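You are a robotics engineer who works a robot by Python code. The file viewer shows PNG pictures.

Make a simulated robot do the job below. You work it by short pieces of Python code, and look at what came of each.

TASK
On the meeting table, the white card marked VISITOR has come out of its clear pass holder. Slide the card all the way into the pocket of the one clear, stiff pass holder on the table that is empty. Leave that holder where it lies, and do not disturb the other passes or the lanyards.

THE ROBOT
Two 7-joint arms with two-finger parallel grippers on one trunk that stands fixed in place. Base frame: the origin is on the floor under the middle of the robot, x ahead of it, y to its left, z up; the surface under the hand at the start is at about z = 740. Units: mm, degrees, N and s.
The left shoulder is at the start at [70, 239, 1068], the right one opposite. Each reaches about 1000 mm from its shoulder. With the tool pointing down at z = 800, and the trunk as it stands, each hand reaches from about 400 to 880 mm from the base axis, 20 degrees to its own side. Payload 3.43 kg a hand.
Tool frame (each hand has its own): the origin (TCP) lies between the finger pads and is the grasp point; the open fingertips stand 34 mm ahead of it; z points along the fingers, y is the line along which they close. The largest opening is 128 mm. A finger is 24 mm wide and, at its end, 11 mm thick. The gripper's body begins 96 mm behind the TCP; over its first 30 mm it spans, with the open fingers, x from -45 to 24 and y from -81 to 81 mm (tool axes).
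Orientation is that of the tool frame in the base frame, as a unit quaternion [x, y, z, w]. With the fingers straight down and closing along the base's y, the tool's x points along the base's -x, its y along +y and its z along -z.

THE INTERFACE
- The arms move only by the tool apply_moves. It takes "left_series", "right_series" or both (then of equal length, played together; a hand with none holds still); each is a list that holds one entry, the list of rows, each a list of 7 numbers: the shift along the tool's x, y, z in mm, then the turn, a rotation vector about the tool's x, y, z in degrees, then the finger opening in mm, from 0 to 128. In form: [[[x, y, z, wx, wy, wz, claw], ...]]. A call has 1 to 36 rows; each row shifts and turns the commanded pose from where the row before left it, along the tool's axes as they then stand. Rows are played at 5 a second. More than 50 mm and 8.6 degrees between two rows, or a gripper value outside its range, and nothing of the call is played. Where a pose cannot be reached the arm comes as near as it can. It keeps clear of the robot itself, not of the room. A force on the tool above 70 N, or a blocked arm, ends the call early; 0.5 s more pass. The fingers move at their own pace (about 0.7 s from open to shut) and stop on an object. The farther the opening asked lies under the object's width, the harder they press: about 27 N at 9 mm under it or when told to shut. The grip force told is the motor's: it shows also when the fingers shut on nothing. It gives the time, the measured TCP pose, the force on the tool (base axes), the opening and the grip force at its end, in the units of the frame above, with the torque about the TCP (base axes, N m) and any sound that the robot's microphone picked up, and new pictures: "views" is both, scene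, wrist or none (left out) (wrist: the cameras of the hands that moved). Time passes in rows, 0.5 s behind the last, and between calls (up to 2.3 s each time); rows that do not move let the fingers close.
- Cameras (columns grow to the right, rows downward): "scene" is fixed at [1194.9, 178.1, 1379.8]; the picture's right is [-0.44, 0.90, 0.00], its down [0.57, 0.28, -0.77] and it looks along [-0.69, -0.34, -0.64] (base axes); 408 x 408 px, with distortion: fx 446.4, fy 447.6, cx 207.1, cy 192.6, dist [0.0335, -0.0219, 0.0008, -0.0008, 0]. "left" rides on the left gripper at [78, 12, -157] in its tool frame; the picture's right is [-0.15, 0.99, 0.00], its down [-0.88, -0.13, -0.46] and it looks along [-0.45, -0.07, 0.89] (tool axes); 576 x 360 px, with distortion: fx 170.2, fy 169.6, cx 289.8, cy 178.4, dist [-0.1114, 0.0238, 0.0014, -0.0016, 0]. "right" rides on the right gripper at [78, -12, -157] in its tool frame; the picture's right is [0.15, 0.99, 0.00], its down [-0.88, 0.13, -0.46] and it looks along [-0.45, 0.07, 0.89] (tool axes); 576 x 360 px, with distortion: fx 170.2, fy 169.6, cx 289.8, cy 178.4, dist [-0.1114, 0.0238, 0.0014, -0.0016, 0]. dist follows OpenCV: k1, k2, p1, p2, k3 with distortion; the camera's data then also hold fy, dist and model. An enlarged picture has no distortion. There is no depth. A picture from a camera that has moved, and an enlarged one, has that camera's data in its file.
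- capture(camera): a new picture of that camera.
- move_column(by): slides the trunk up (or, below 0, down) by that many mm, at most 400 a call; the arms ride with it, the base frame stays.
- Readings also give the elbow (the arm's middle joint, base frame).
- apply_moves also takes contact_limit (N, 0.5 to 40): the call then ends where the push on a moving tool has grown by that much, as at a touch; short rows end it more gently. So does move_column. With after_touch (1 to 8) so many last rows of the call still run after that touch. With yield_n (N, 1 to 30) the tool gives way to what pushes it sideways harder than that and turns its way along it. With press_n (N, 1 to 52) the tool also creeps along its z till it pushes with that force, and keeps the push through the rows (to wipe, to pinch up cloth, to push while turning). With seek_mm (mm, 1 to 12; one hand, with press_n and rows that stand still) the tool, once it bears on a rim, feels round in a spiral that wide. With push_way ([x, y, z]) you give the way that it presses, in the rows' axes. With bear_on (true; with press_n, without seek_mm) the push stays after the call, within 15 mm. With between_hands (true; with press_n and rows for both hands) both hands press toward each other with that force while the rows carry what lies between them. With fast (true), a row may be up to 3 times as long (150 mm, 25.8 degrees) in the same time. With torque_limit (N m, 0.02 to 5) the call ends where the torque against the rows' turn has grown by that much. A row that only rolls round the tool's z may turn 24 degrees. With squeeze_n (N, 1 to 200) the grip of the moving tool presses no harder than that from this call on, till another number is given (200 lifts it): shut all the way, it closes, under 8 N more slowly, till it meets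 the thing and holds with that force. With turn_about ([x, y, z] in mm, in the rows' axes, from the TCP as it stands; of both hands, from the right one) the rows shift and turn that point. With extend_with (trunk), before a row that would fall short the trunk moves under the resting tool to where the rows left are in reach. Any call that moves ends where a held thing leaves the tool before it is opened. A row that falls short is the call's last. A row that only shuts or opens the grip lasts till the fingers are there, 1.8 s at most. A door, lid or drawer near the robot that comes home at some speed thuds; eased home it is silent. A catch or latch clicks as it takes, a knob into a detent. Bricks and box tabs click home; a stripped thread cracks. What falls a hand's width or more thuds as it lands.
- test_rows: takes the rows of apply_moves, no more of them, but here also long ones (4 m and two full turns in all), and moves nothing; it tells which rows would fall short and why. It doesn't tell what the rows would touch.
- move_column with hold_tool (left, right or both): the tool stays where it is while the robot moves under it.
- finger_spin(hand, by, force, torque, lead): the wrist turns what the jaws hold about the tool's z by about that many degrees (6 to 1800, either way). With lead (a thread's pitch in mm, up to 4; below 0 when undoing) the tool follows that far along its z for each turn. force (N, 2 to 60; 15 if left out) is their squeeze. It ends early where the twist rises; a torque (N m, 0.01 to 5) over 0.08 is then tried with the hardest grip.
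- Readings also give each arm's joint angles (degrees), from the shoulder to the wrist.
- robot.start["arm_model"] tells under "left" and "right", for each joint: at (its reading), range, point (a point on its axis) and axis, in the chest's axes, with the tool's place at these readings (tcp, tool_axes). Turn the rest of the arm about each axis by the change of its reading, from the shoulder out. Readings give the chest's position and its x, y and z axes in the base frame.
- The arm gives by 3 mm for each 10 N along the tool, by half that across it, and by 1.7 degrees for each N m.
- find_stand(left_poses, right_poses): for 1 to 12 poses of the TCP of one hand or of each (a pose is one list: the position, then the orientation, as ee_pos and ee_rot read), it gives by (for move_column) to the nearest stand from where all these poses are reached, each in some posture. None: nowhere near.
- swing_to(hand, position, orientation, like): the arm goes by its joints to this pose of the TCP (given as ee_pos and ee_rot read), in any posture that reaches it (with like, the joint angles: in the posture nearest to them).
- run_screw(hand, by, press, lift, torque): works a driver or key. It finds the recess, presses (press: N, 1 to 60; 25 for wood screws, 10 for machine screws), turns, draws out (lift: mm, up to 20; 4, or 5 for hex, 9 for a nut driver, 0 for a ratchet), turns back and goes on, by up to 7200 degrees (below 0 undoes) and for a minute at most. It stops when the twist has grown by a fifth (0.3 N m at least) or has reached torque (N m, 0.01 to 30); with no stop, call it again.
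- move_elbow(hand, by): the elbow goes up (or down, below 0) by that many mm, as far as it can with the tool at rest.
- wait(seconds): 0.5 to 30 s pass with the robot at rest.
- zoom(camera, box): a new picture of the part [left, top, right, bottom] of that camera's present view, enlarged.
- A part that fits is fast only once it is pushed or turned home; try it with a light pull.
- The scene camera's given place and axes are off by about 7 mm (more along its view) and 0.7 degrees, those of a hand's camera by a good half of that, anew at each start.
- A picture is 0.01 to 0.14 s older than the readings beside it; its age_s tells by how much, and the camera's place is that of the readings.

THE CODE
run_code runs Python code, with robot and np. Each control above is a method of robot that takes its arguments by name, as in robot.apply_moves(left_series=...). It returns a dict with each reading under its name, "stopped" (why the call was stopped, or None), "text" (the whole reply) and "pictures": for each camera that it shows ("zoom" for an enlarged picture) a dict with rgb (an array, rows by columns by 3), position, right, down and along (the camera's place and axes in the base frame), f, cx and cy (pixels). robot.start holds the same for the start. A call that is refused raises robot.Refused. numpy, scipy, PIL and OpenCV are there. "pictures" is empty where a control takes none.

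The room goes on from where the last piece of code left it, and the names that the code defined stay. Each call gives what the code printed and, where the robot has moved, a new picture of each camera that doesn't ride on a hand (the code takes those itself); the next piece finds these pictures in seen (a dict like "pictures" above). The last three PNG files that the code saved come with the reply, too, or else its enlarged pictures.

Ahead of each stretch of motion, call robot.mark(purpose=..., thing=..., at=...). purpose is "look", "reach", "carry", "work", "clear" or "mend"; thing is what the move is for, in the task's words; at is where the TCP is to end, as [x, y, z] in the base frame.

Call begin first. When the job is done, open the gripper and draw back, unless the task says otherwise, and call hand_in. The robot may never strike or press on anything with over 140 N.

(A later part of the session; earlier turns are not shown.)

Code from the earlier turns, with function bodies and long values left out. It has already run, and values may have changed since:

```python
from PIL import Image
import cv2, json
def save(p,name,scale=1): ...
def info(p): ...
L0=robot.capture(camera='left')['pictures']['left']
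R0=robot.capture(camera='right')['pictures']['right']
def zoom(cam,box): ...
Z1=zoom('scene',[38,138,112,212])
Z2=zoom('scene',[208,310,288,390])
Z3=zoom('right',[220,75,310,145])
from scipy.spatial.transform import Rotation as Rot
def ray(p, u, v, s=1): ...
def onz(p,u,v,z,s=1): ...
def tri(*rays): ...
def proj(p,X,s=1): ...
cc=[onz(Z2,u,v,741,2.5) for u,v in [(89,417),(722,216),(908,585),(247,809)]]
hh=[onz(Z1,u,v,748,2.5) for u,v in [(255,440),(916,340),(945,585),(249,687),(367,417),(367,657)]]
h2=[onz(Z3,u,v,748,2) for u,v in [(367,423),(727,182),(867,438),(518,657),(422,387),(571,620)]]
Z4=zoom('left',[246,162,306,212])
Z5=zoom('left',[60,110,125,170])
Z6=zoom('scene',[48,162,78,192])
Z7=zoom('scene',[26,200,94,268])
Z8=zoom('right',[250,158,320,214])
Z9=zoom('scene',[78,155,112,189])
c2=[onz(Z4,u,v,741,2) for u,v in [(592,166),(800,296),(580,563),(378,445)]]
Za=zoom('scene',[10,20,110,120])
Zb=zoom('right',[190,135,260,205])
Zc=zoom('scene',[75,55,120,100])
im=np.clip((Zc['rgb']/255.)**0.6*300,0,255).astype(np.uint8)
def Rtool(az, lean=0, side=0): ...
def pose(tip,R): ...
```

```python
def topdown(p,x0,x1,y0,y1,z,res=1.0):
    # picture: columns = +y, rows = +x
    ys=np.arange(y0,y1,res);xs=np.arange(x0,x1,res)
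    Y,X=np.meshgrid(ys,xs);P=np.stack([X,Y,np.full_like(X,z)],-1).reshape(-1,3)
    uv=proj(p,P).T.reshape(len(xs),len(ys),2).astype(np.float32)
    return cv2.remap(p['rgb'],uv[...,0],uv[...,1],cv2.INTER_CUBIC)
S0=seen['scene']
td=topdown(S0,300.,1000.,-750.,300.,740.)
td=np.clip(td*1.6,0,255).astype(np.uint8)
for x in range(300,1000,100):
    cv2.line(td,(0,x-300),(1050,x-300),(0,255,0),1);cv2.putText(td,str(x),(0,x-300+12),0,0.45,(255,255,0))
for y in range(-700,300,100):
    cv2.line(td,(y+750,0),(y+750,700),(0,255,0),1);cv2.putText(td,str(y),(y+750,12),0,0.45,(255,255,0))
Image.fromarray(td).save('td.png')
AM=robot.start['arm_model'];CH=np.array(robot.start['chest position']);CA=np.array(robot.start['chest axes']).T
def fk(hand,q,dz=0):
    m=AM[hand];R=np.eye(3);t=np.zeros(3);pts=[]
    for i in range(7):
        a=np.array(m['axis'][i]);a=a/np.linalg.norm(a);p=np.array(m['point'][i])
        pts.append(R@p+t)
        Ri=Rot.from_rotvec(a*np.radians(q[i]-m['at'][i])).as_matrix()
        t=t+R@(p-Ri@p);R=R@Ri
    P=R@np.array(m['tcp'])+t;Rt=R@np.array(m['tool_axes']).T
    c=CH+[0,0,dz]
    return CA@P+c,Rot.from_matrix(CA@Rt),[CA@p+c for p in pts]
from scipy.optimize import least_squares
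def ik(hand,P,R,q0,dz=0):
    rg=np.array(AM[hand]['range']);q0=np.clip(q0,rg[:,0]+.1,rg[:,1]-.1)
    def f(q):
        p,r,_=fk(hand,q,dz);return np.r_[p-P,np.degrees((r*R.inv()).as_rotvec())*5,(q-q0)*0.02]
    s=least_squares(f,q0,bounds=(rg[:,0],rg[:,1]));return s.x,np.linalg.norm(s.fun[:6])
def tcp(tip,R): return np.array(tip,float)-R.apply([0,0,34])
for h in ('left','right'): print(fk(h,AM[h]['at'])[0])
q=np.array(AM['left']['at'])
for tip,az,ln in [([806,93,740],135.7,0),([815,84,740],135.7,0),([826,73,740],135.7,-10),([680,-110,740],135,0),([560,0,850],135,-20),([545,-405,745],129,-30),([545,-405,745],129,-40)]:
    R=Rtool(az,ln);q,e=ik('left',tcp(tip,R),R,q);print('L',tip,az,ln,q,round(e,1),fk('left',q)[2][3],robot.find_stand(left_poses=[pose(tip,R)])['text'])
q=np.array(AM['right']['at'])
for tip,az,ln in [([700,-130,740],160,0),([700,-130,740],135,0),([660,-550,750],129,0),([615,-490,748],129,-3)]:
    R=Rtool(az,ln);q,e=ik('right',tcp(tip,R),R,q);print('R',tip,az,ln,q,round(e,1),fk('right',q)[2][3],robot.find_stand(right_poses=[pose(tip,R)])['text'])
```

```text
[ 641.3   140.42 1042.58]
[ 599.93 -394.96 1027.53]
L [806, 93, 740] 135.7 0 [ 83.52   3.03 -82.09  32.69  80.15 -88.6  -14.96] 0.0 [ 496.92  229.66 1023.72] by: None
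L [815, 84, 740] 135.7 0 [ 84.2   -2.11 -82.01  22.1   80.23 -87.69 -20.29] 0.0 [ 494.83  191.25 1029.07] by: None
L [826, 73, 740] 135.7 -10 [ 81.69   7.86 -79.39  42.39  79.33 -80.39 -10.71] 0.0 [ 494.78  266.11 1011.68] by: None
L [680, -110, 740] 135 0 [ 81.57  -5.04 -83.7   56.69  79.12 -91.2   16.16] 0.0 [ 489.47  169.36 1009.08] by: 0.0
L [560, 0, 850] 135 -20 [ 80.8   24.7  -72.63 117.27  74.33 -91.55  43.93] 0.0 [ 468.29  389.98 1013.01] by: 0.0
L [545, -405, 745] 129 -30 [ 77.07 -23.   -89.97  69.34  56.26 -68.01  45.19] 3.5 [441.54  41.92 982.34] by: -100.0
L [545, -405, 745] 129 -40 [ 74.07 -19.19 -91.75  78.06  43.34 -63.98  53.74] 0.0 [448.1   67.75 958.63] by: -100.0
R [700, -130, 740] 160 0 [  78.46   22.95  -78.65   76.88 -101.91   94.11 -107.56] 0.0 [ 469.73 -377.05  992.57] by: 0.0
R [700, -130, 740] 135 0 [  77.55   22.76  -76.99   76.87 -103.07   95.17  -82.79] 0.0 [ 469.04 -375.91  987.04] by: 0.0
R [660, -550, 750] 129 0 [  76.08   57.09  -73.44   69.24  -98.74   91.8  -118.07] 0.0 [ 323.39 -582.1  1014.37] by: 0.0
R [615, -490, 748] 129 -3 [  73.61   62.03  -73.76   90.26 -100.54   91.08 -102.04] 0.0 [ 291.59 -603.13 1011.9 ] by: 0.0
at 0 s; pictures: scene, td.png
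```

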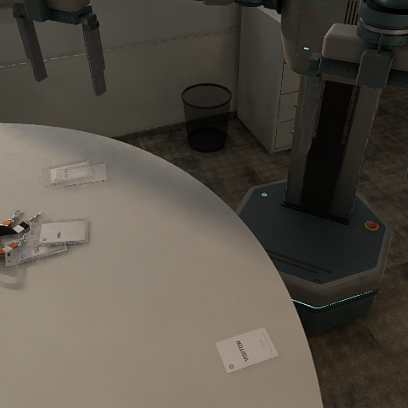

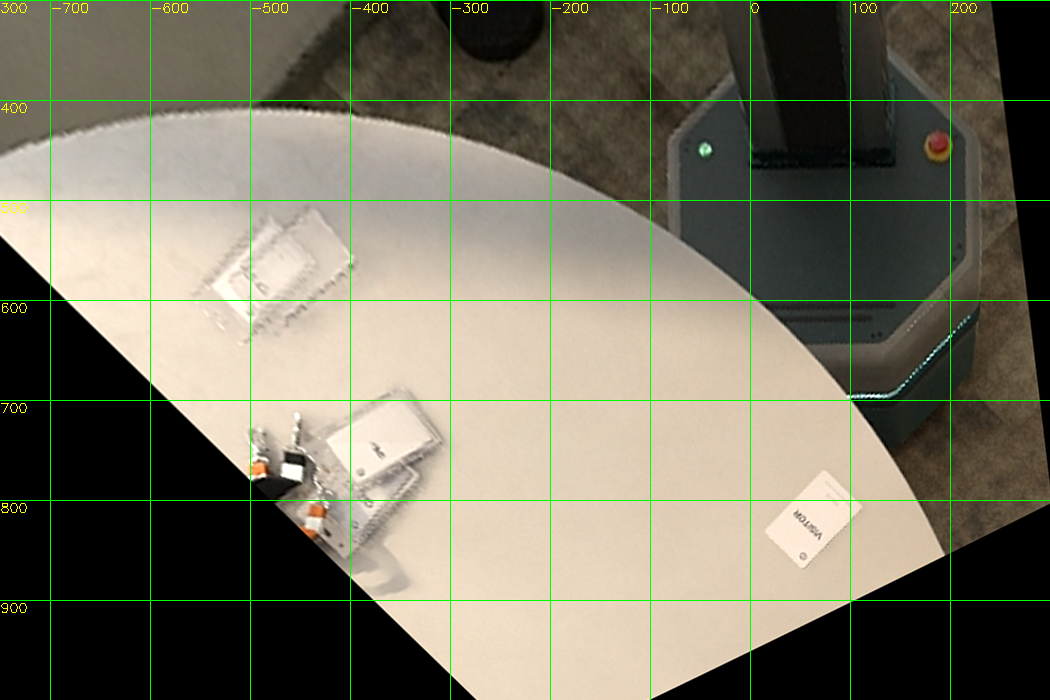

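```python
ST=dict(robot.start)
def cur(h): return np.array(ST[h+'_ee_pos'],float),Rot.from_quat(ST[h+'_ee_rot'])
def mkrows(P,R,targets):
    rows=[]
    for P2,R2,c in targets:
        rows.append([float(v) for v in np.r_[R.inv().apply(P2-P),np.degrees((R.inv()*R2).as_rotvec()),c]]);P,R=P2,R2
    return rows
P,R=cur('left')
for seq in ([([806,93,800],135.7,0),([806,93,738],135.7,0),([690,-60,740],135.7,0),([600,0,850],132,-20),([540,-390,790],129,-45),([555,-419,750],129,-45)],
            [([816,83,800],135.7,0),([816,83,738],135.7,0),([690,-60,740],135.7,0),([600,0,850],132,-20),([540,-390,790],129,-40),([555,-419,750],129,-40)]):
    T=[(tcp(t,Rtool(a,l)),Rtool(a,l),70) for t,a,l in seq]
    print(robot.test_rows(left_series=[mkrows(P,R,T)])['text'])
def gam(a,g=0.6,k=300): return np.clip((a/255.)**g*k,0,255).astype(np.uint8)
FT={}
for h,p0 in (('left',L0),('right',R0)):
    P,R=cur(h);ims=[]
    for sy in (-1,1):
        c=proj(p0,P+R.apply([0,sy*64,34]))
        z=zoom(h,[c[0]-30,c[1]-19,c[0]+30,c[1]+19]);FT[h,sy]=z
        im=cv2.resize(gam(z['rgb']),None,fx=2,fy=2,interpolation=cv2.INTER_CUBIC)
        for sx in (-1,1):
            u=proj(z,P+R.apply([sx*12,sy*64,34]),2);cv2.circle(im,(int(u[0]),int(u[1])),4,(255,0,0),1);print(h,sy,sx,u)
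        ims.append(im)
    print([i.shape for i in ims])
    Image.fromarray(np.vstack(ims)).save(h+'_ft.png')
```

```text
every row is in reach
every row is in reach
left -1 -1 [636.81 518.62]
left -1 1 [534.77 197.1 ]
left 1 -1 [562.76 535.89]
left 1 1 [560.18 190.63]
[(716, 1152, 3), (716, 1152, 3)]
right -1 -1 [588.41 533.77]
right -1 1 [590.09 189.1 ]
right 1 -1 [514.72 517.23]
right 1 1 [615.09 198.12]
[(716, 1152, 3), (716, 1152, 3)]
at 0 s; pictures: scene, left_ft.png, right_ft.png
```

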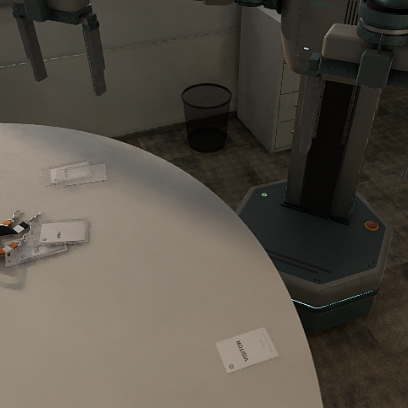

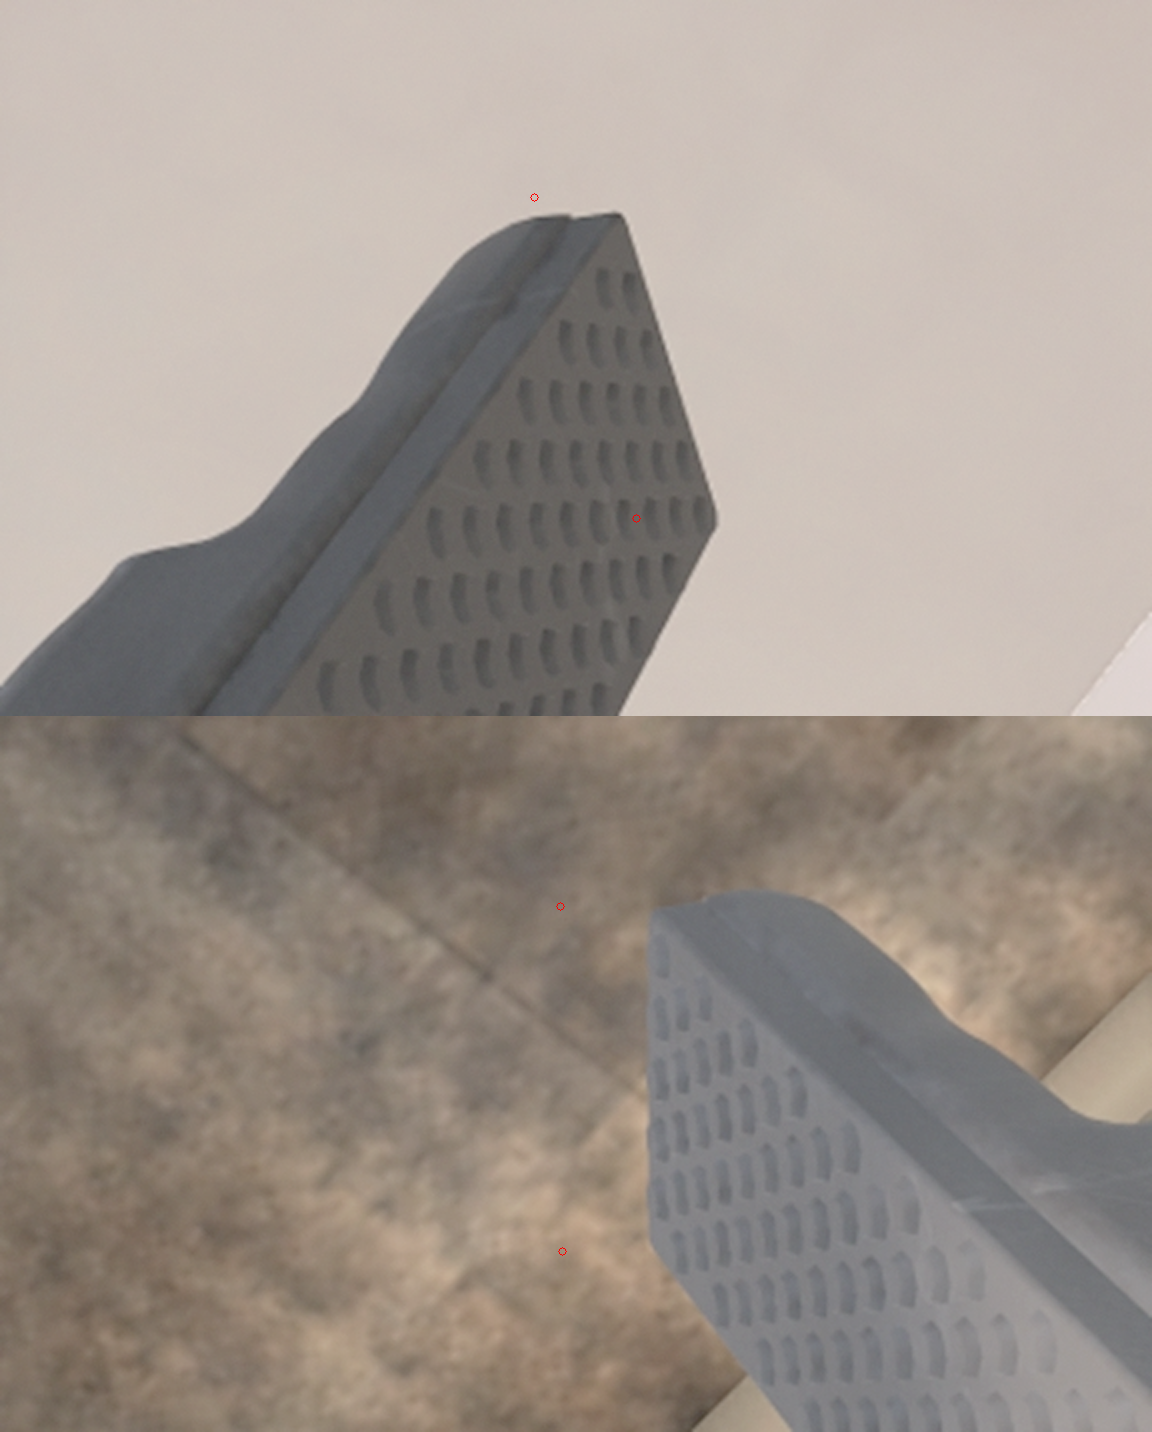

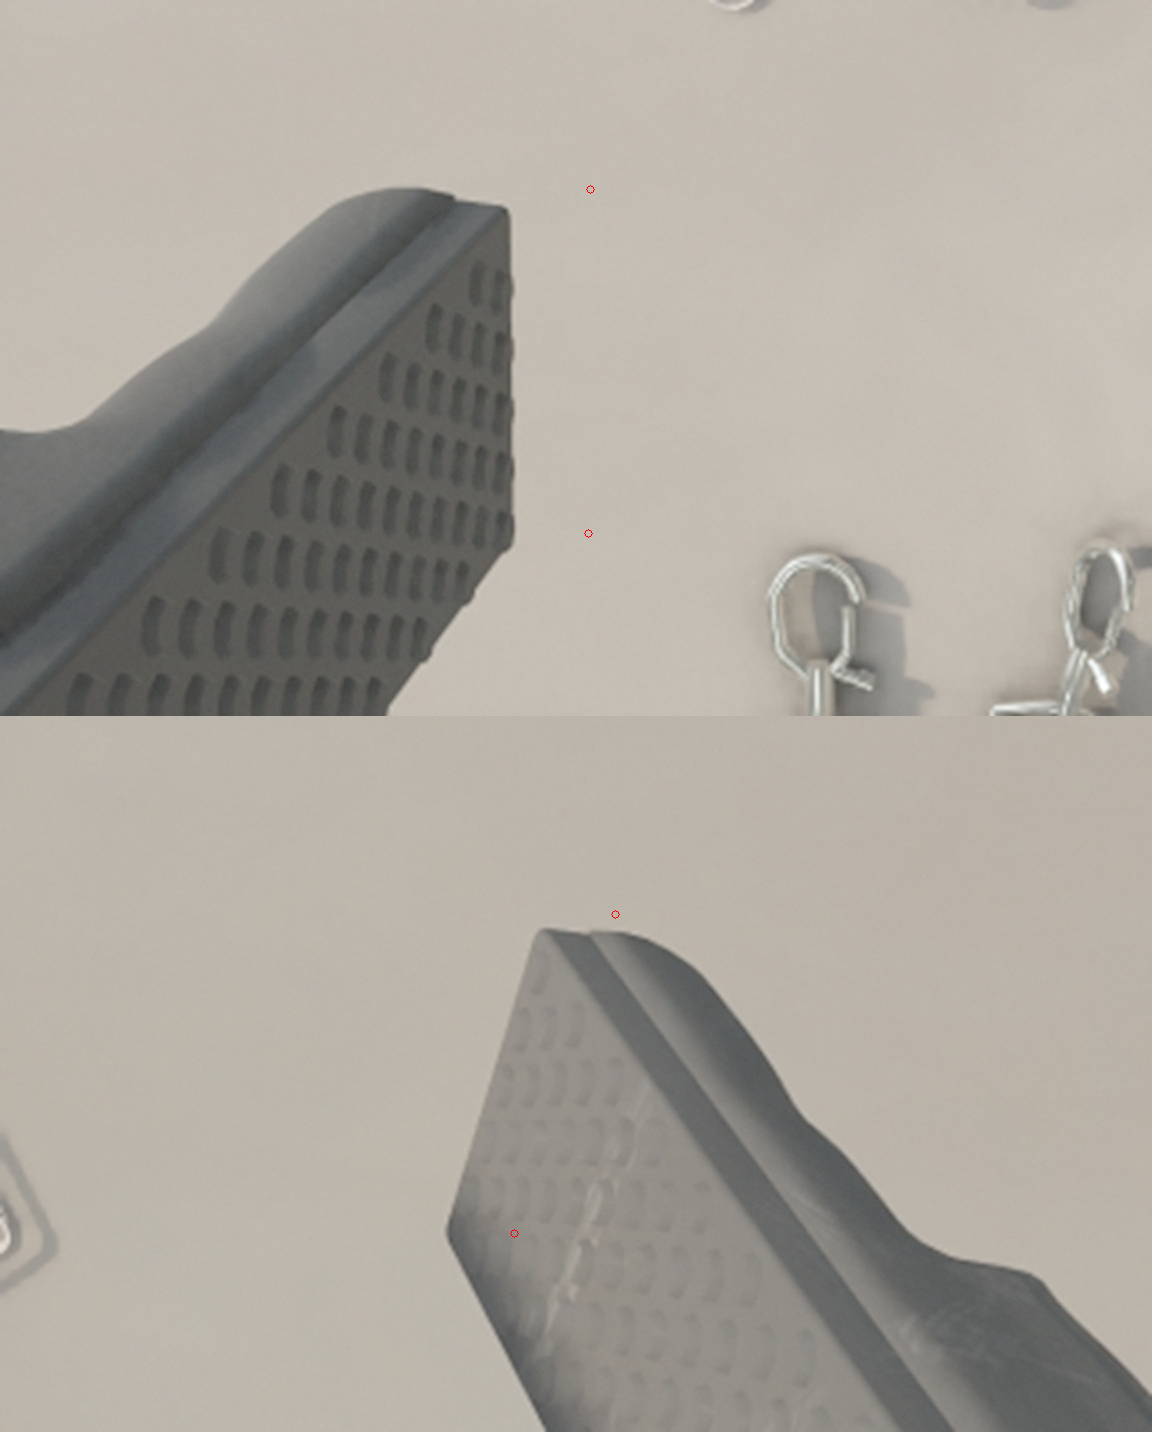

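```python
CAL={'left':np.zeros(6),'right':np.zeros(6),'scene':np.zeros(6)}
def fix(p,cam,c=None):
    c=CAL[cam] if c is None else c
    A=np.c_[p['right'],p['down'],p['along']];U,_,Vt=np.linalg.svd(A);A=U@Vt
    q=dict(p);q['position']=np.array(p['position'])+A@c[:3]
    B=A@Rot.from_rotvec(np.radians(c[3:])).as_matrix()
    q['right'],q['down'],q['along']=B.T;return q
KN=[] # (cam,pic,X,uv,scale,sigma_mm)
for h,obs in (('left',{(-1,1):(622,211),(-1,-1):(718,523),(1,1):(650,192),(1,-1):(650,527)}),('right',{(-1,1):(510,206),(-1,-1):(511,543),(1,1):(540,210),(1,-1):(446,517)})):
    P,R=cur(h)
    for (sy,sx),uv in obs.items(): KN.append((h,FT[h,sy],P+R.apply([sx*11.6,sy*64,34]),uv,2,0.25))
OB=[] # (cam,pic,name,uv,scale,sigma)
for n,a,b in zip('ABCD',[(89,417),(722,216),(908,585),(247,809)],[(378,445),(592,166),(800,296),(580,563)]):
    OB+= [('scene',Z2,'c'+n,a,2.5,.6),('left',Z4,'c'+n,b,2,.6)]
OB+=[('scene',Z2,'clogo',(297,718),2.5,.5),('left',Z4,'clogo',(569,517),2,.5)]
OB+=[('scene',Z1,'slogo',(243,576),2.5,.5),('right',Z3,'slogo',(437,550),2,.5),('left',Z5,'slogo',(559,524),2,1.)]
OB+=[('scene',Z1,'sslot',(86,547),2.5,.7),('right',Z3,'sslot',(325,547),2,.7),('left',Z5,'sslot',(478,553),2,1.)]
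OB+=[('scene',Z1,'hslot',(294,556),2.5,.7),('right',Z3,'hslot',(462,533),2,.7),('left',Z5,'hslot',(558,502),2,1.)]
OB+=[('scene',Z7,'plogo',(279,590),2.5,.5),('right',Z8,'plogo',(575,401),2,.5)]
ZP={'cA':(741,2),'cB':(741,2),'cC':(741,2),'cD':(741,2),'sslot':(741,2)}
def ba(verbose=True):
    names=sorted({o[2] for o in OB});cams=['left','right','scene']
    X0=[tri(*[ray(fix(o[1],o[0]),*o[3],o[4]) for o in OB if o[2]==n])[0] for n in names]
    def f(x):
        C={c:x[6*i:6*i+6] for i,c in enumerate(cams)};X=dict(zip(names,x[18:].reshape(-1,3)));r=[]
        for c in cams: r+=list(C[c]/(np.array([5,5,8,.5,.5,.5]) if c=='scene' else np.array([3,3,4,.3,.3,.3])))
        for cam,p,n,uv,s,sg in KN+OB:
            Y=X[n] if isinstance(n,str) else n;q=fix(p,cam,C[cam])
            r+=list((proj(q,Y,s)-uv)/s/p['f']*((Y-q['position'])@q['along'])/sg)
        for n,(z,sg) in ZP.items(): r.append((X[n][2]-z)/sg)
        return np.array(r)
    s=least_squares(f,np.r_[np.concatenate([CAL[c] for c in cams]),np.ravel(X0)])
    for i,c in enumerate(cams): CAL[c]=s.x[6*i:6*i+6]
    X=dict(zip(names,s.x[18:].reshape(-1,3)))
    if verbose: print(CAL,'rms',np.sqrt(np.mean(s.fun[18:]**2)),np.abs(s.fun).max());[print(n,X[n]) for n in names]
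    return X
X=ba()
C=np.array([X['c'+n] for n in 'ABCD']);d=(C[1]+C[2]-C[0]-C[3])/2
print(C.mean(0),np.degrees(np.arctan2(d[1],d[0])),np.linalg.norm(d),np.linalg.norm(C[2]+C[3]-C[0]-C[1])/2)
```

```text
{'left': array([-3.88, -0.87,  0.33, -0.18, -0.48,  0.22]), 'right': array([3.64, 0.08, 0.42, 0.2 , 0.33, 0.22]), 'scene': array([-1.29,  2.33,  2.03, -0.24,  0.09,  0.36])} rms 0.28850697794886176 1.6006889056274776
cA [837.12  15.27 741.26]
cB [776.42  75.73 741.77]
cC [814.3  113.82 740.57]
cD [875.31  53.57 740.83]
clogo [862.4   53.95 741.03]
hslot [ 612.1  -484.82  742.78]
plogo [ 781.49 -377.66  747.79]
slogo [ 617.86 -491.59  740.67]
sslot [ 621.87 -521.72  739.52]
[825.79  64.6  741.11] 135.23759377906552 85.70996763002681 53.903647213084184
at 0 s; pictures: none, as the robot has not moved
```

```python
from scipy.interpolate import CubicSpline, PchipInterpolator
from scipy.spatial.transform import Slerp
CMD={h:[*cur(h),128.] for h in ('left','right')}
def path(h,wps,n,start=None):
    # wps: list of (tip,R,claw); smooth curve with eased ends
    P,R,c=start or CMD[h]
    tips=np.array([P+R.apply([0,0,34])]+[w[0] for w in wps],float);Rs=[R]+[w[1] for w in wps];cs=[c]+[w[2] for w in wps]
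    seg=[max(np.linalg.norm(tips[i+1]-tips[i]),5*np.degrees((Rs[i].inv()*Rs[i+1]).magnitude()),1e-3) for i in range(len(wps))]
    s=np.r_[0,np.cumsum(seg)];s/=s[-1]
    t=np.arange(1,n+1)/n;u=np.clip(0.35*t+0.65*(3*t**2-2*t**3),0,1)
    sp=PchipInterpolator(s,tips);sl=Slerp(s,Rot.concatenate(Rs))
    return [(tcp(sp(k),sl(k)),sl(k),float(np.interp(k,s,cs))) for k in u]
def show(h):
    P,R=cur(h);M=R.as_matrix()
    print(h,'tip',P+R.apply([0,0,34]),'az %.2f lean %.2f side %.2f'%(np.degrees(np.arctan2(M[1,0],M[0,0])),np.degrees(np.arcsin(M[2,0])),-np.degrees(np.arcsin(M[2,1]))),'err',P-CMD[h][0],'F',ST[h+'_ft_force'],'T',ST[h+'_ft_torque'],'w',ST[h+'_gripper_width'],'gf',ST[h+'_gripper_force'])
def play(test=False,**kw):
    T={h:kw.pop(h) for h in ('left','right') if h in kw}
    a={h+'_series':[mkrows(CMD[h][0],CMD[h][1],T[h])] for h in T}
    if test: 
        print(robot.test_rows(**a)['text'],{k:(round(np.linalg.norm(np.array(v[0])[:,:3],axis=1).max(),1),round(np.linalg.norm(np.array(v[0])[:,3:6],axis=1).max(),1)) for k,v in a.items()});return
    r=robot.apply_moves(**a,**kw);ST.update(r)
    for h in T:
        CMD[h]=list(T[h][-1])
        show(h)
    print('stopped:',r['stopped'],'t',r['time_s'],'chest',r.get('chest position'),[l for l in r['text'].split('\n') if not l.startswith(('left_','right_','time','chest','trunk'))])
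    return r
def dirv(az): return np.array([np.cos(np.radians(az)),np.sin(np.radians(az)),0])
g=np.array([825.8,64.6,762])+24*dirv(135.2)
T=path('left',[(g+[-25,9,75],Rtool(140),76),(g,Rtool(135.2),68)],13)
play(test=True,left=T)
robot.mark(purpose='reach',thing='white card marked VISITOR',at=[float(v) for v in T[-1][0]])
r=play(left=T)
print(r['text'])
def zat(cam,Xw,hw,hh=None):
    p0=fix(robot.capture(camera=cam)['pictures'][cam],cam);c=proj(p0,Xw)
    hh=hh or (hw if cam=='scene' else hw*0.625)
    return zoom(cam,[c[0]-hw,c[1]-hh,c[0]+hw,c[1]+hh])
A1=zat('left',[825.8,64.6,741],72);save(A1,'a1.png',2)
A2=zat('scene',[815,75,750],45);save(A2,'a2.png',2.5)
```

```text
every row is in reach {'left_series': (np.float64(30.4), np.float64(5.5))}
left tip [808.41  82.46 762.4 ] az 135.33 lean 0.06 side 0.15 err [-0.27  0.99  0.4 ] F [-0.1, 0.0, -0.7] T [-0.06, -0.02, 0.04] w 67.5 gf 0.1
stopped: None t 4.3 chest [5.9, -1.7, 1066.0] ["left joints allow a turn about the tool's z of: [150.0, -180.0]"]
time_s: 4.3
left_ee_pos: [808.5, 82.5, 796.4]
left_ee_rot: [0.38, 0.925, -0.001, -0.001]
left_ft_force: [-0.1, 0.0, -0.7]
left_ft_torque: [-0.06, -0.02, 0.04]
left_gripper_width: 67.5
left_gripper_force: 0.1
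left_joint angles: [86.8, 3.2, -86.7, 34.4, 85.8, -88.8, -13.6]
left_elbow: [497.3, 231.1, 1044.9]
right_ee_pos: [605.8, -395.3, 1025.4]
right_ee_rot: [0.0, 1.0, 0.001, -0.001]
right_ft_force: [1.1, -0.1, -0.3]
right_ft_torque: [-0.02, 0.01, -0.04]
right_gripper_width: 128.0
right_gripper_force: 0.1
right_joint angles: [97.7, 53.2, -70.5, 91.3, -84.4, 115.4, -139.9]
right_elbow: [348.5, -564.9, 1117.1]
left joints allow a turn about the tool's z of: [150.0, -180.0]
trunk travel left (down, up): [-548.0, 392.0]
chest position: [5.9, -1.7, 1066.0]
chest axes: [[1.0, 0.0, -0.0049], [0.0, 1.0, 0.0015], [0.0049, -0.0015, 1.0]]
at 4 s; pictures: scene, a1.png, a2.png
```

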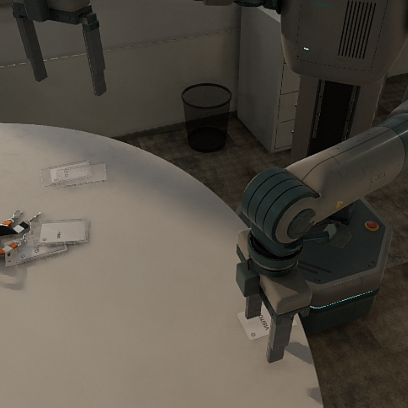

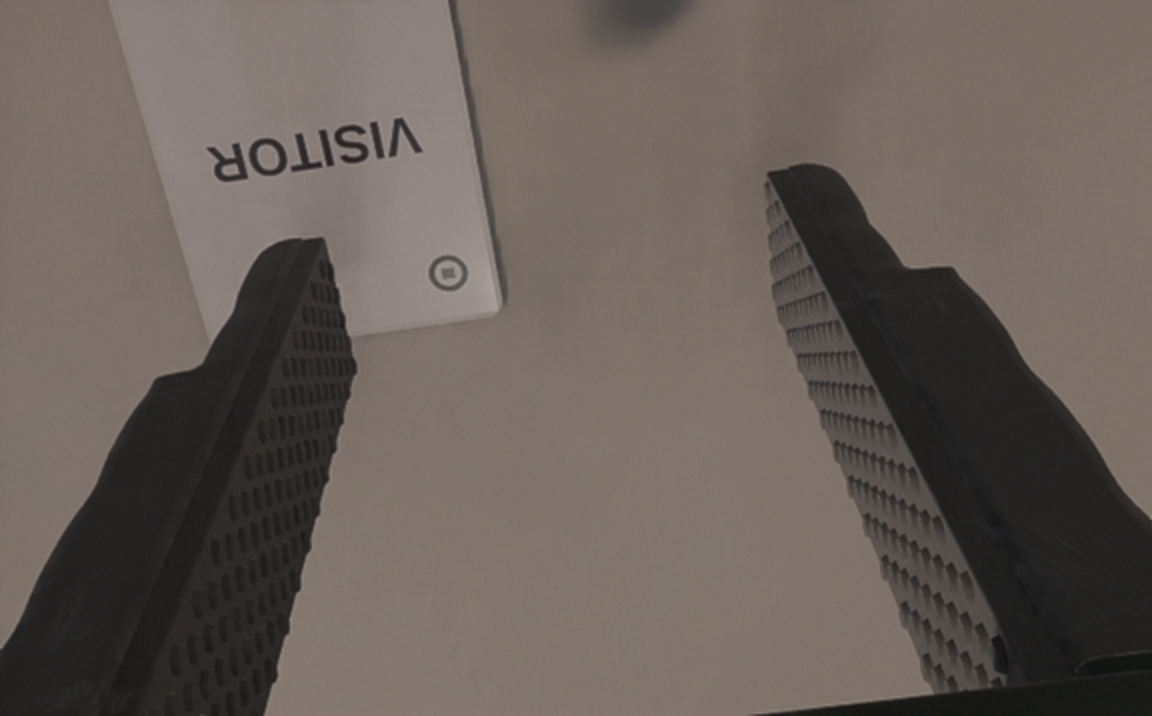

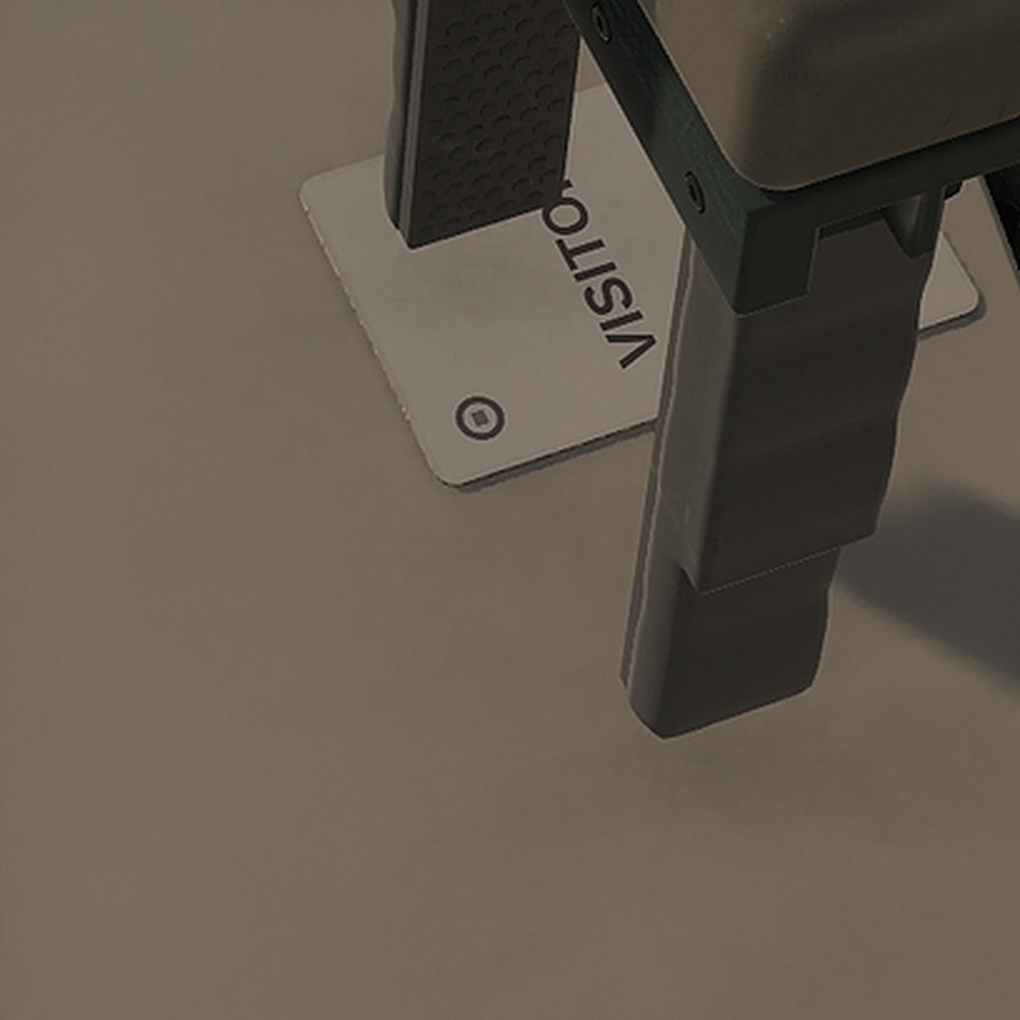

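```python
print(tri(ray(fix(A1,'left'),448,273,2),ray(fix(A2,'scene'),480,418,2.5)),X['clogo'])
P,R=cur('left')
for sy in (-1,1):
    for sx in (-1,1):
        Y=P+R.apply([sx*11.6,sy*33.75,34]);print(sy,sx,proj(fix(A2,'scene'),Y,2.5),proj(fix(A1,'left'),Y,2))
A3=zat('left',[770,70,741],85);save(A3,'a1.png',2)
L1=robot.capture(camera='left')['pictures']['left'];save(L1,'l.png',2)
A4=zoom('scene',[38,138,112,212]);save(A4,'a2.png',2.5)
```

```text
(array([797.84,  64.87, 741.23]), [0.51, 0.51]) [862.4   53.95 741.03]
-1 -1 [407.97 267.82] [362.87 373.88]
-1 1 [558.38 220.27] [331.76 243.28]
1 -1 [613.44 685.57] [773.9  317.33]
1 1 [772.98 630.89] [763.7  180.37]
at 4 s; pictures: a1.png, l.png, a2.png
```

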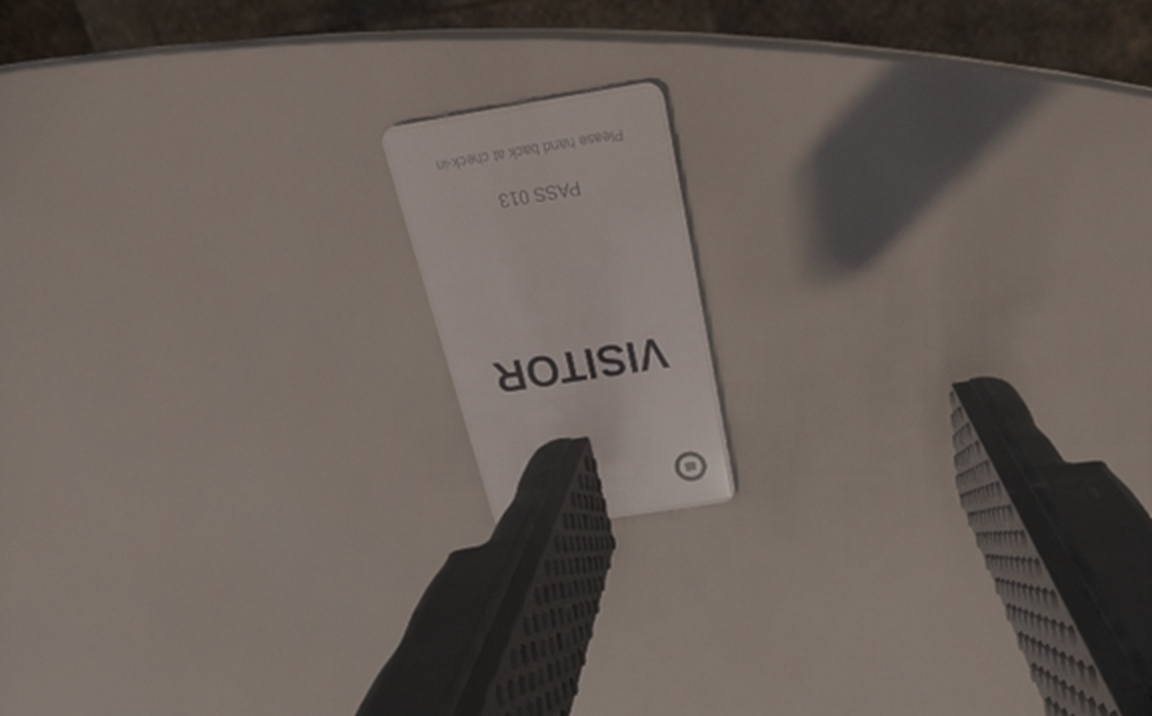

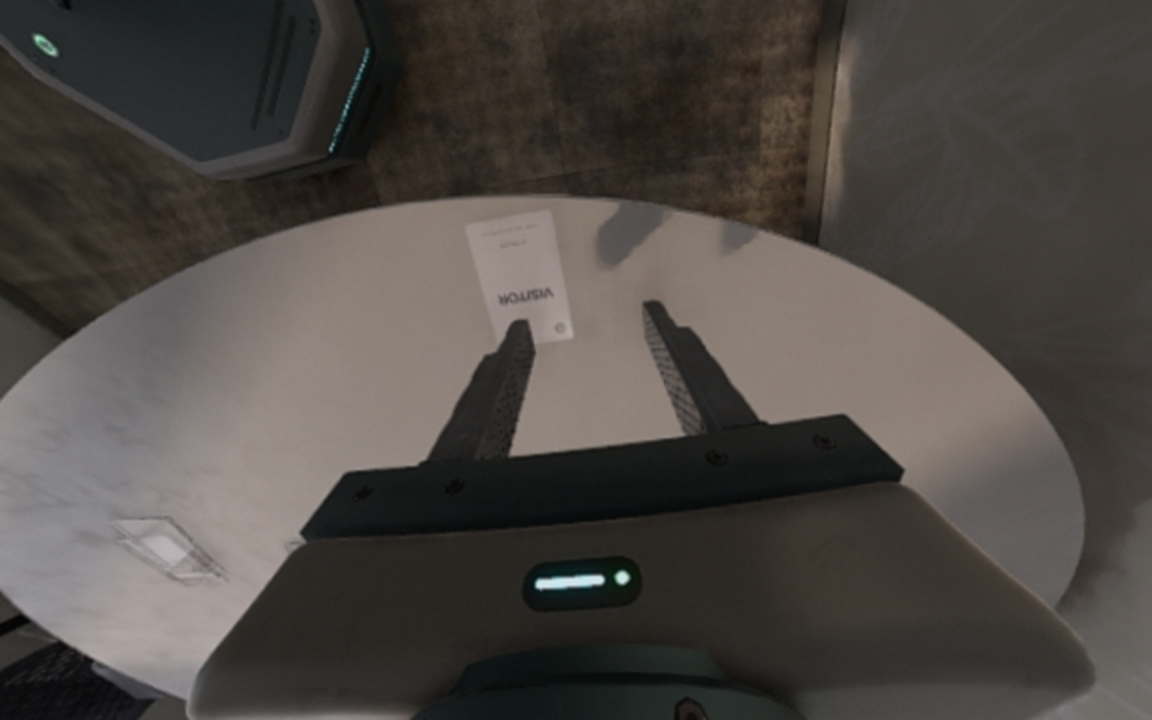

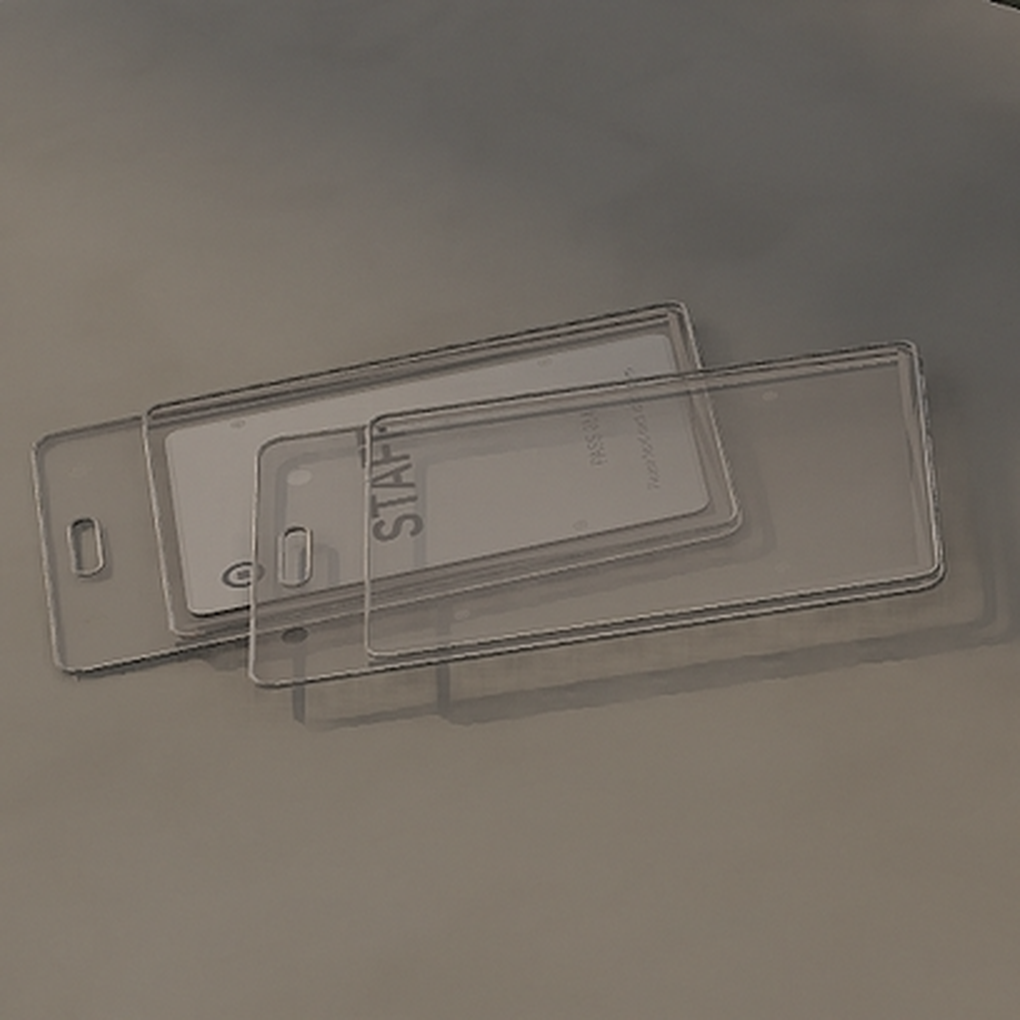

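```python
P,R=cur('left')
for (sy,sx),uv in {(-1,-1):(414,249),(1,-1):(618,676)}.items(): KN.append(('scene',A2,P+R.apply([sx*11.6,sy*33.75,34]),uv,2.5,0.5))
for (sy,sx),uv in {(-1,1):(323,237),(1,1):(767,172)}.items(): KN.append(('left',A1,P+R.apply([sx*11.6,sy*34.3,34]),uv,2,0.4))
OB+=[('left',A1,'dlogo',(448,273),2,.3),('scene',A2,'dlogo',(480,418),2.5,.3)]
X=ba()
def cardpose(p,cam,uvs,s,z):
    C=np.array([onz(fix(p,cam),u,v,z,s) for u,v in uvs]);d=(C[1]+C[2]-C[0]-C[3])/2;w=(C[2]+C[3]-C[0]-C[1])/2
    az=np.degrees(np.arctan2(d[1],d[0]));print(C.mean(0),'az',az,np.degrees(np.arctan2(w[1],w[0]))+90,'L',np.linalg.norm(d),'W',np.linalg.norm(w));return C.mean(0),az
cp,caz=cardpose(A3,'left',[(498,533),(380,128),(662,76),(736,501)],2,741.2)
Pr,Rr=cur('right')
for ln in (0,-5):
    print(robot.test_rows(right_series=[mkrows(Pr,Rr,[(tcp(cp-30*dirv(caz)+[0,-0,0],Rtool(caz,ln)),Rtool(caz,ln),68)])])['text'])
print(ik('right',tcp(cp-30*dirv(caz),Rtool(caz)),Rtool(caz),AM['right']['at']))
A5=zoom('left',[260,92,300,117]);save(A5,'a1.png',2)
A6=zoom('scene',[240,325,266,351]);save(A6,'a2.png',2.5)
```

```text
{'left': array([-4.06, -1.3 ,  0.49, -0.35, -0.42,  0.26]), 'right': array([ 3.55, -0.43,  0.41,  0.06,  0.35,  0.2 ]), 'scene': array([-0.04,  3.49,  2.79, -0.3 , -0.01,  0.52])} rms 0.6018577774952601 2.426625636534038
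cA [838.82  15.29 740.69]
cB [778.16  75.74 740.8 ]
cC [816.11 113.85 739.8 ]
cD [877.06  53.61 740.44]
clogo [864.16  53.97 740.48]
dlogo [798.59  64.25 738.95]
hslot [ 613.   -484.87  741.72]
plogo [ 782.67 -377.4   747.23]
slogo [ 618.76 -491.65  739.61]
sslot [ 622.8  -521.72  738.64]
[761.76  75.63 741.2 ] az 135.09124360819717 135.50180655658835 L 85.11695243469393 W 53.45757045299622
right hand would fall short: row 1 (row 1: the arm would meet the other arm; short by 52.0 mm and 4.0 degrees; no clear posture reaches the last pose from here; it does with the tool turned by [21.0, -21.0, 0.0] degrees about the base axes; with extend_with the robot looks for a place from which the rows are in reach)
right hand would fall short: row 1 (row 1: the arm would meet the other arm; short by 56.0 mm and 5.0 degrees; no clear posture reaches the last pose from here; it does with the tool turned by [21.0, -21.0, 3.0] degrees about the base axes; with extend_with the robot looks for a place from which the rows are in reach)
(array([  84.92,  -17.92,  -83.65,   10.08,  -98.7 ,   86.07, -107.09]), np.float64(4.458181699313303))
at 4 s; pictures: scene, a1.png, a2.png
```

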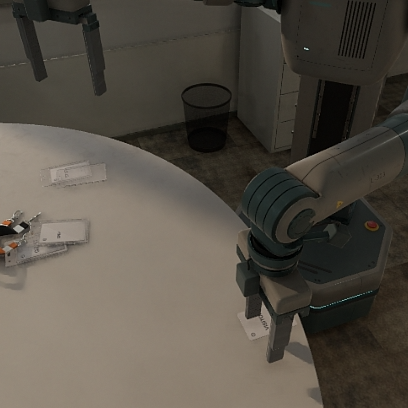

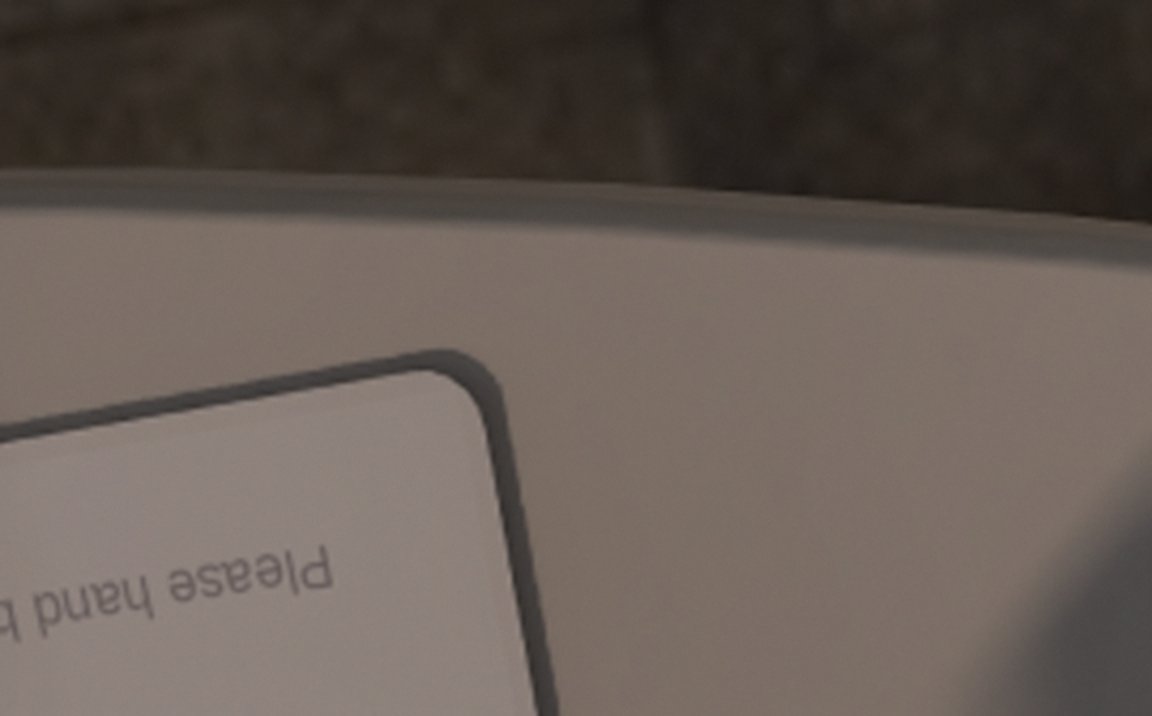

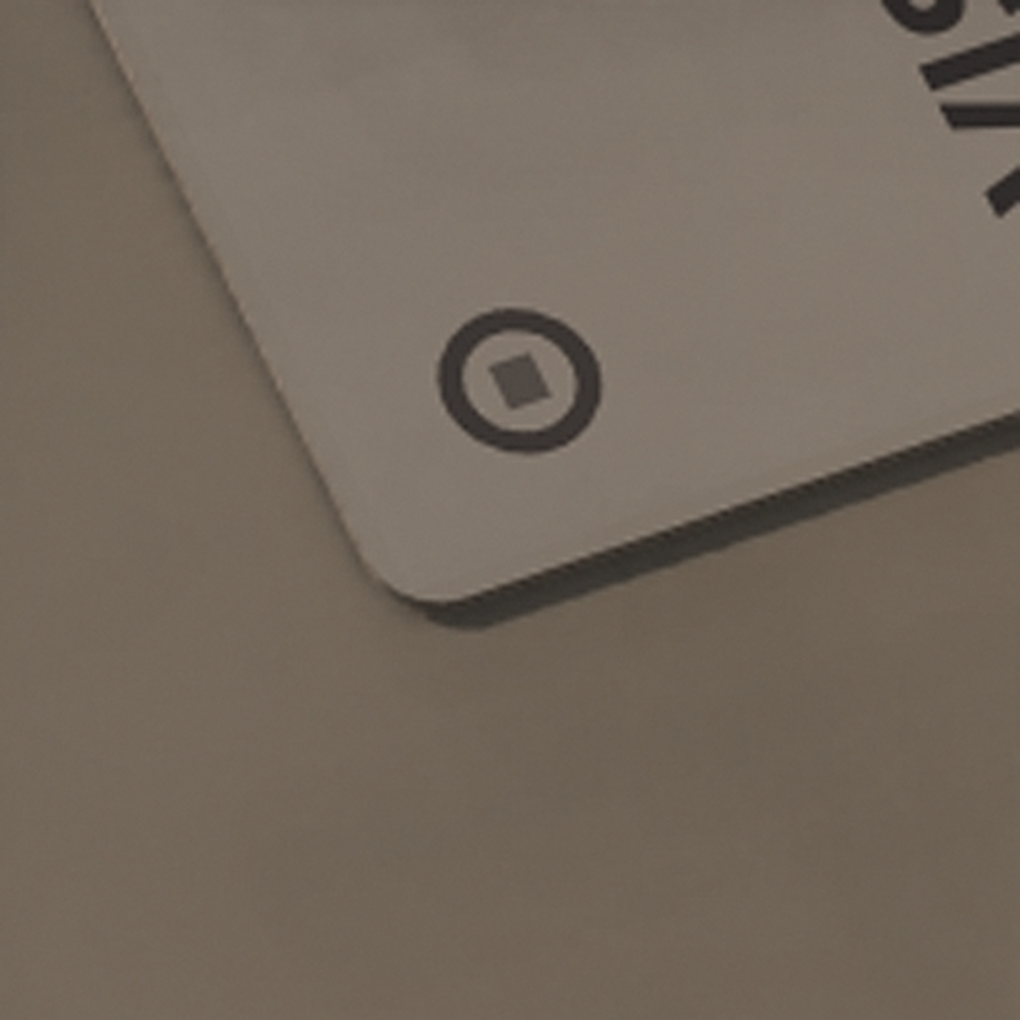

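```python
g=cp-26*dirv(135.2);g[2]=745
T=path('left',[(g+[3,3,8],Rtool(135.2),68),(g,Rtool(135.2),68)],5)
robot.mark(purpose='reach',thing='white card marked VISITOR',at=[float(g[0]),float(g[1]),773.])
r=play(left=T)
A1=zat('left',cp,80);save(A1,'a1.png',2)
print(proj(fix(A1,'left'),X['dlogo'],2))
```

```text
left tip [779.41  56.86 745.5 ] az 135.23 lean 0.06 side 0.15 err [-0.71 -0.41  0.5 ] F [0.8, 0.1, 0.5] T [0.02, -0.01, -0.01] w 67.5 gf 0.1
stopped: None t 5.9 chest [5.1, -1.5, 1069.5] ["left joints allow a turn about the tool's z of: [160.0, -170.0]"]
[693.41 534.95]
at 6 s; pictures: scene, a1.png
```

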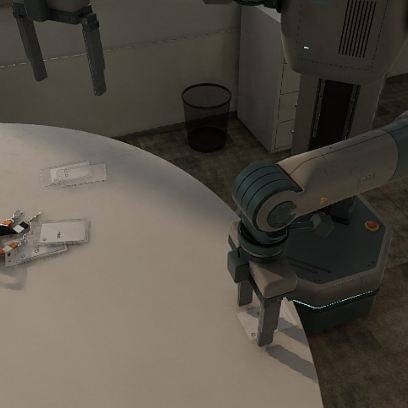

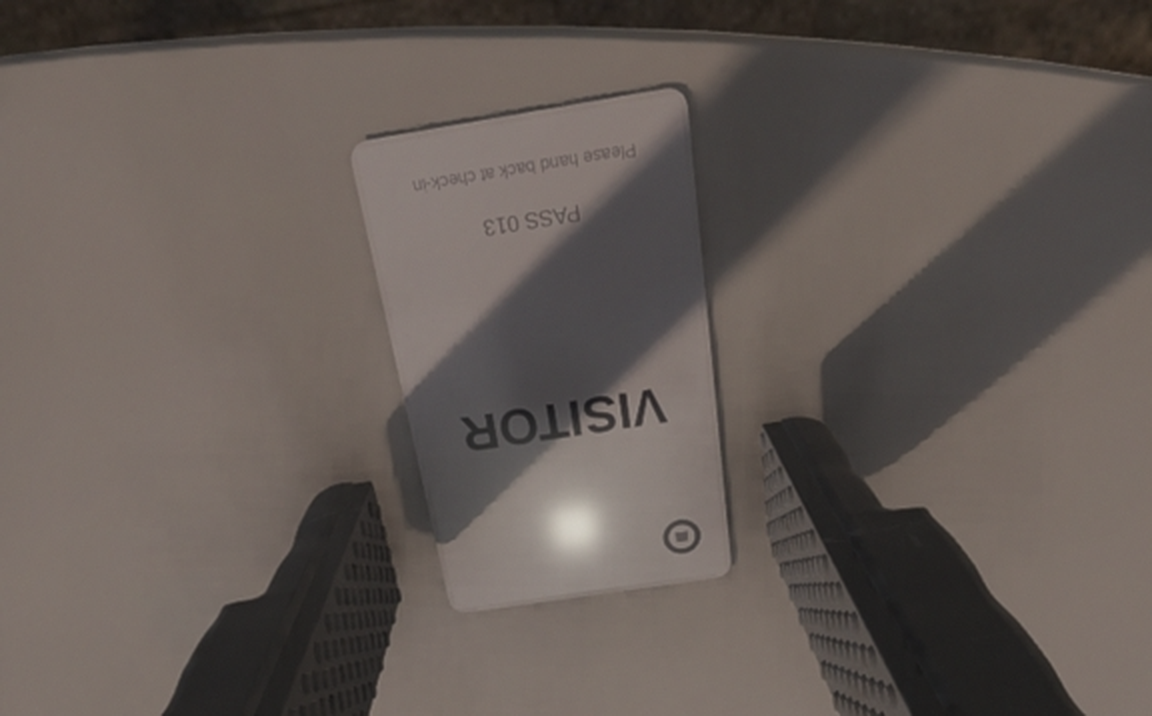

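```python
OB+=[('left',A1,'dlogo',(682,536),2,.3)]
def line(h,dP,n,claw=None,R2=None):
    P,R,c=CMD[h];R2=R if R2 is None else R2;sl=Slerp([0,1],Rot.concatenate([R,R2]));t0=P+R.apply([0,0,34])
    return [(tcp(t0+np.array(dP)*k/n,sl(k/n)),sl(k/n),c if claw is None else claw) for k in range(1,n+1)]
r=play(left=line('left',[0,0,-10],9),contact_limit=2.5)
print(r['text'])
A1=zat('left',cp-26*dirv(135.2),48);save(A1,'a1.png',2)
A2=zat('scene',cp-26*dirv(135.2),34);save(A2,'a2.png',2.5)
```

```text
left tip [778.56  56.77 740.4 ] az 135.23 lean -0.11 side -0.04 err [-1.71 -0.51  5.4 ] F [0.4, -1.0, 0.1] T [0.0, -0.06, -0.02] w 67.5 gf 0.1
stopped: stopped in row 8 (left hand): the force on the tool changed by as much as was asked; the commanded pose now lies on the row's line, as far along as the tool got t 8.0 chest [5.1, -1.6, 1069.4] ["left joints allow a turn about the tool's z of: [160.0, -180.0]", "stopped in row 8 (left hand): the force on the tool changed by as much as was asked; the commanded pose now lies on the row's line, as far along as the tool got"]
time_s: 8.0
left_ee_pos: [778.5, 56.8, 774.4]
left_ee_rot: [0.381, 0.925, 0.0, 0.001]
left_ft_force: [0.4, -1.0, 0.1]
left_ft_torque: [0.0, -0.06, -0.02]
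left_gripper_width: 67.5
left_gripper_force: 0.1
left_joint angles: [85.0, 6.1, -88.7, 46.6, 85.8, -86.8, -4.3]
left_elbow: [500.5, 254.2, 1031.6]
right_ee_pos: [605.9, -395.5, 1025.2]
right_ee_rot: [0.0, 1.0, 0.001, -0.001]
right_ft_force: [-0.2, -0.1, 0.0]
right_ft_torque: [0.0, -0.02, 0.03]
right_gripper_width: 128.0
right_gripper_force: 0.1
right_joint angles: [97.5, 53.4, -70.5, 91.5, -84.5, 115.1, -139.9]
right_elbow: [344.8, -563.8, 1116.7]
left joints allow a turn about the tool's z of: [160.0, -180.0]
trunk travel left (down, up): [-551.0, 389.0]
chest position: [5.1, -1.6, 1069.4]
chest axes: [[1.0, -0.0001, -0.0048], [0.0001, 1.0, 0.0015], [0.0048, -0.0015, 1.0]]
stopped in row 8 (left hand): the force on the tool changed by as much as was asked; the commanded pose now lies on the row's line, as far along as the tool got
at 8 s; pictures: scene, a1.png, a2.png
```

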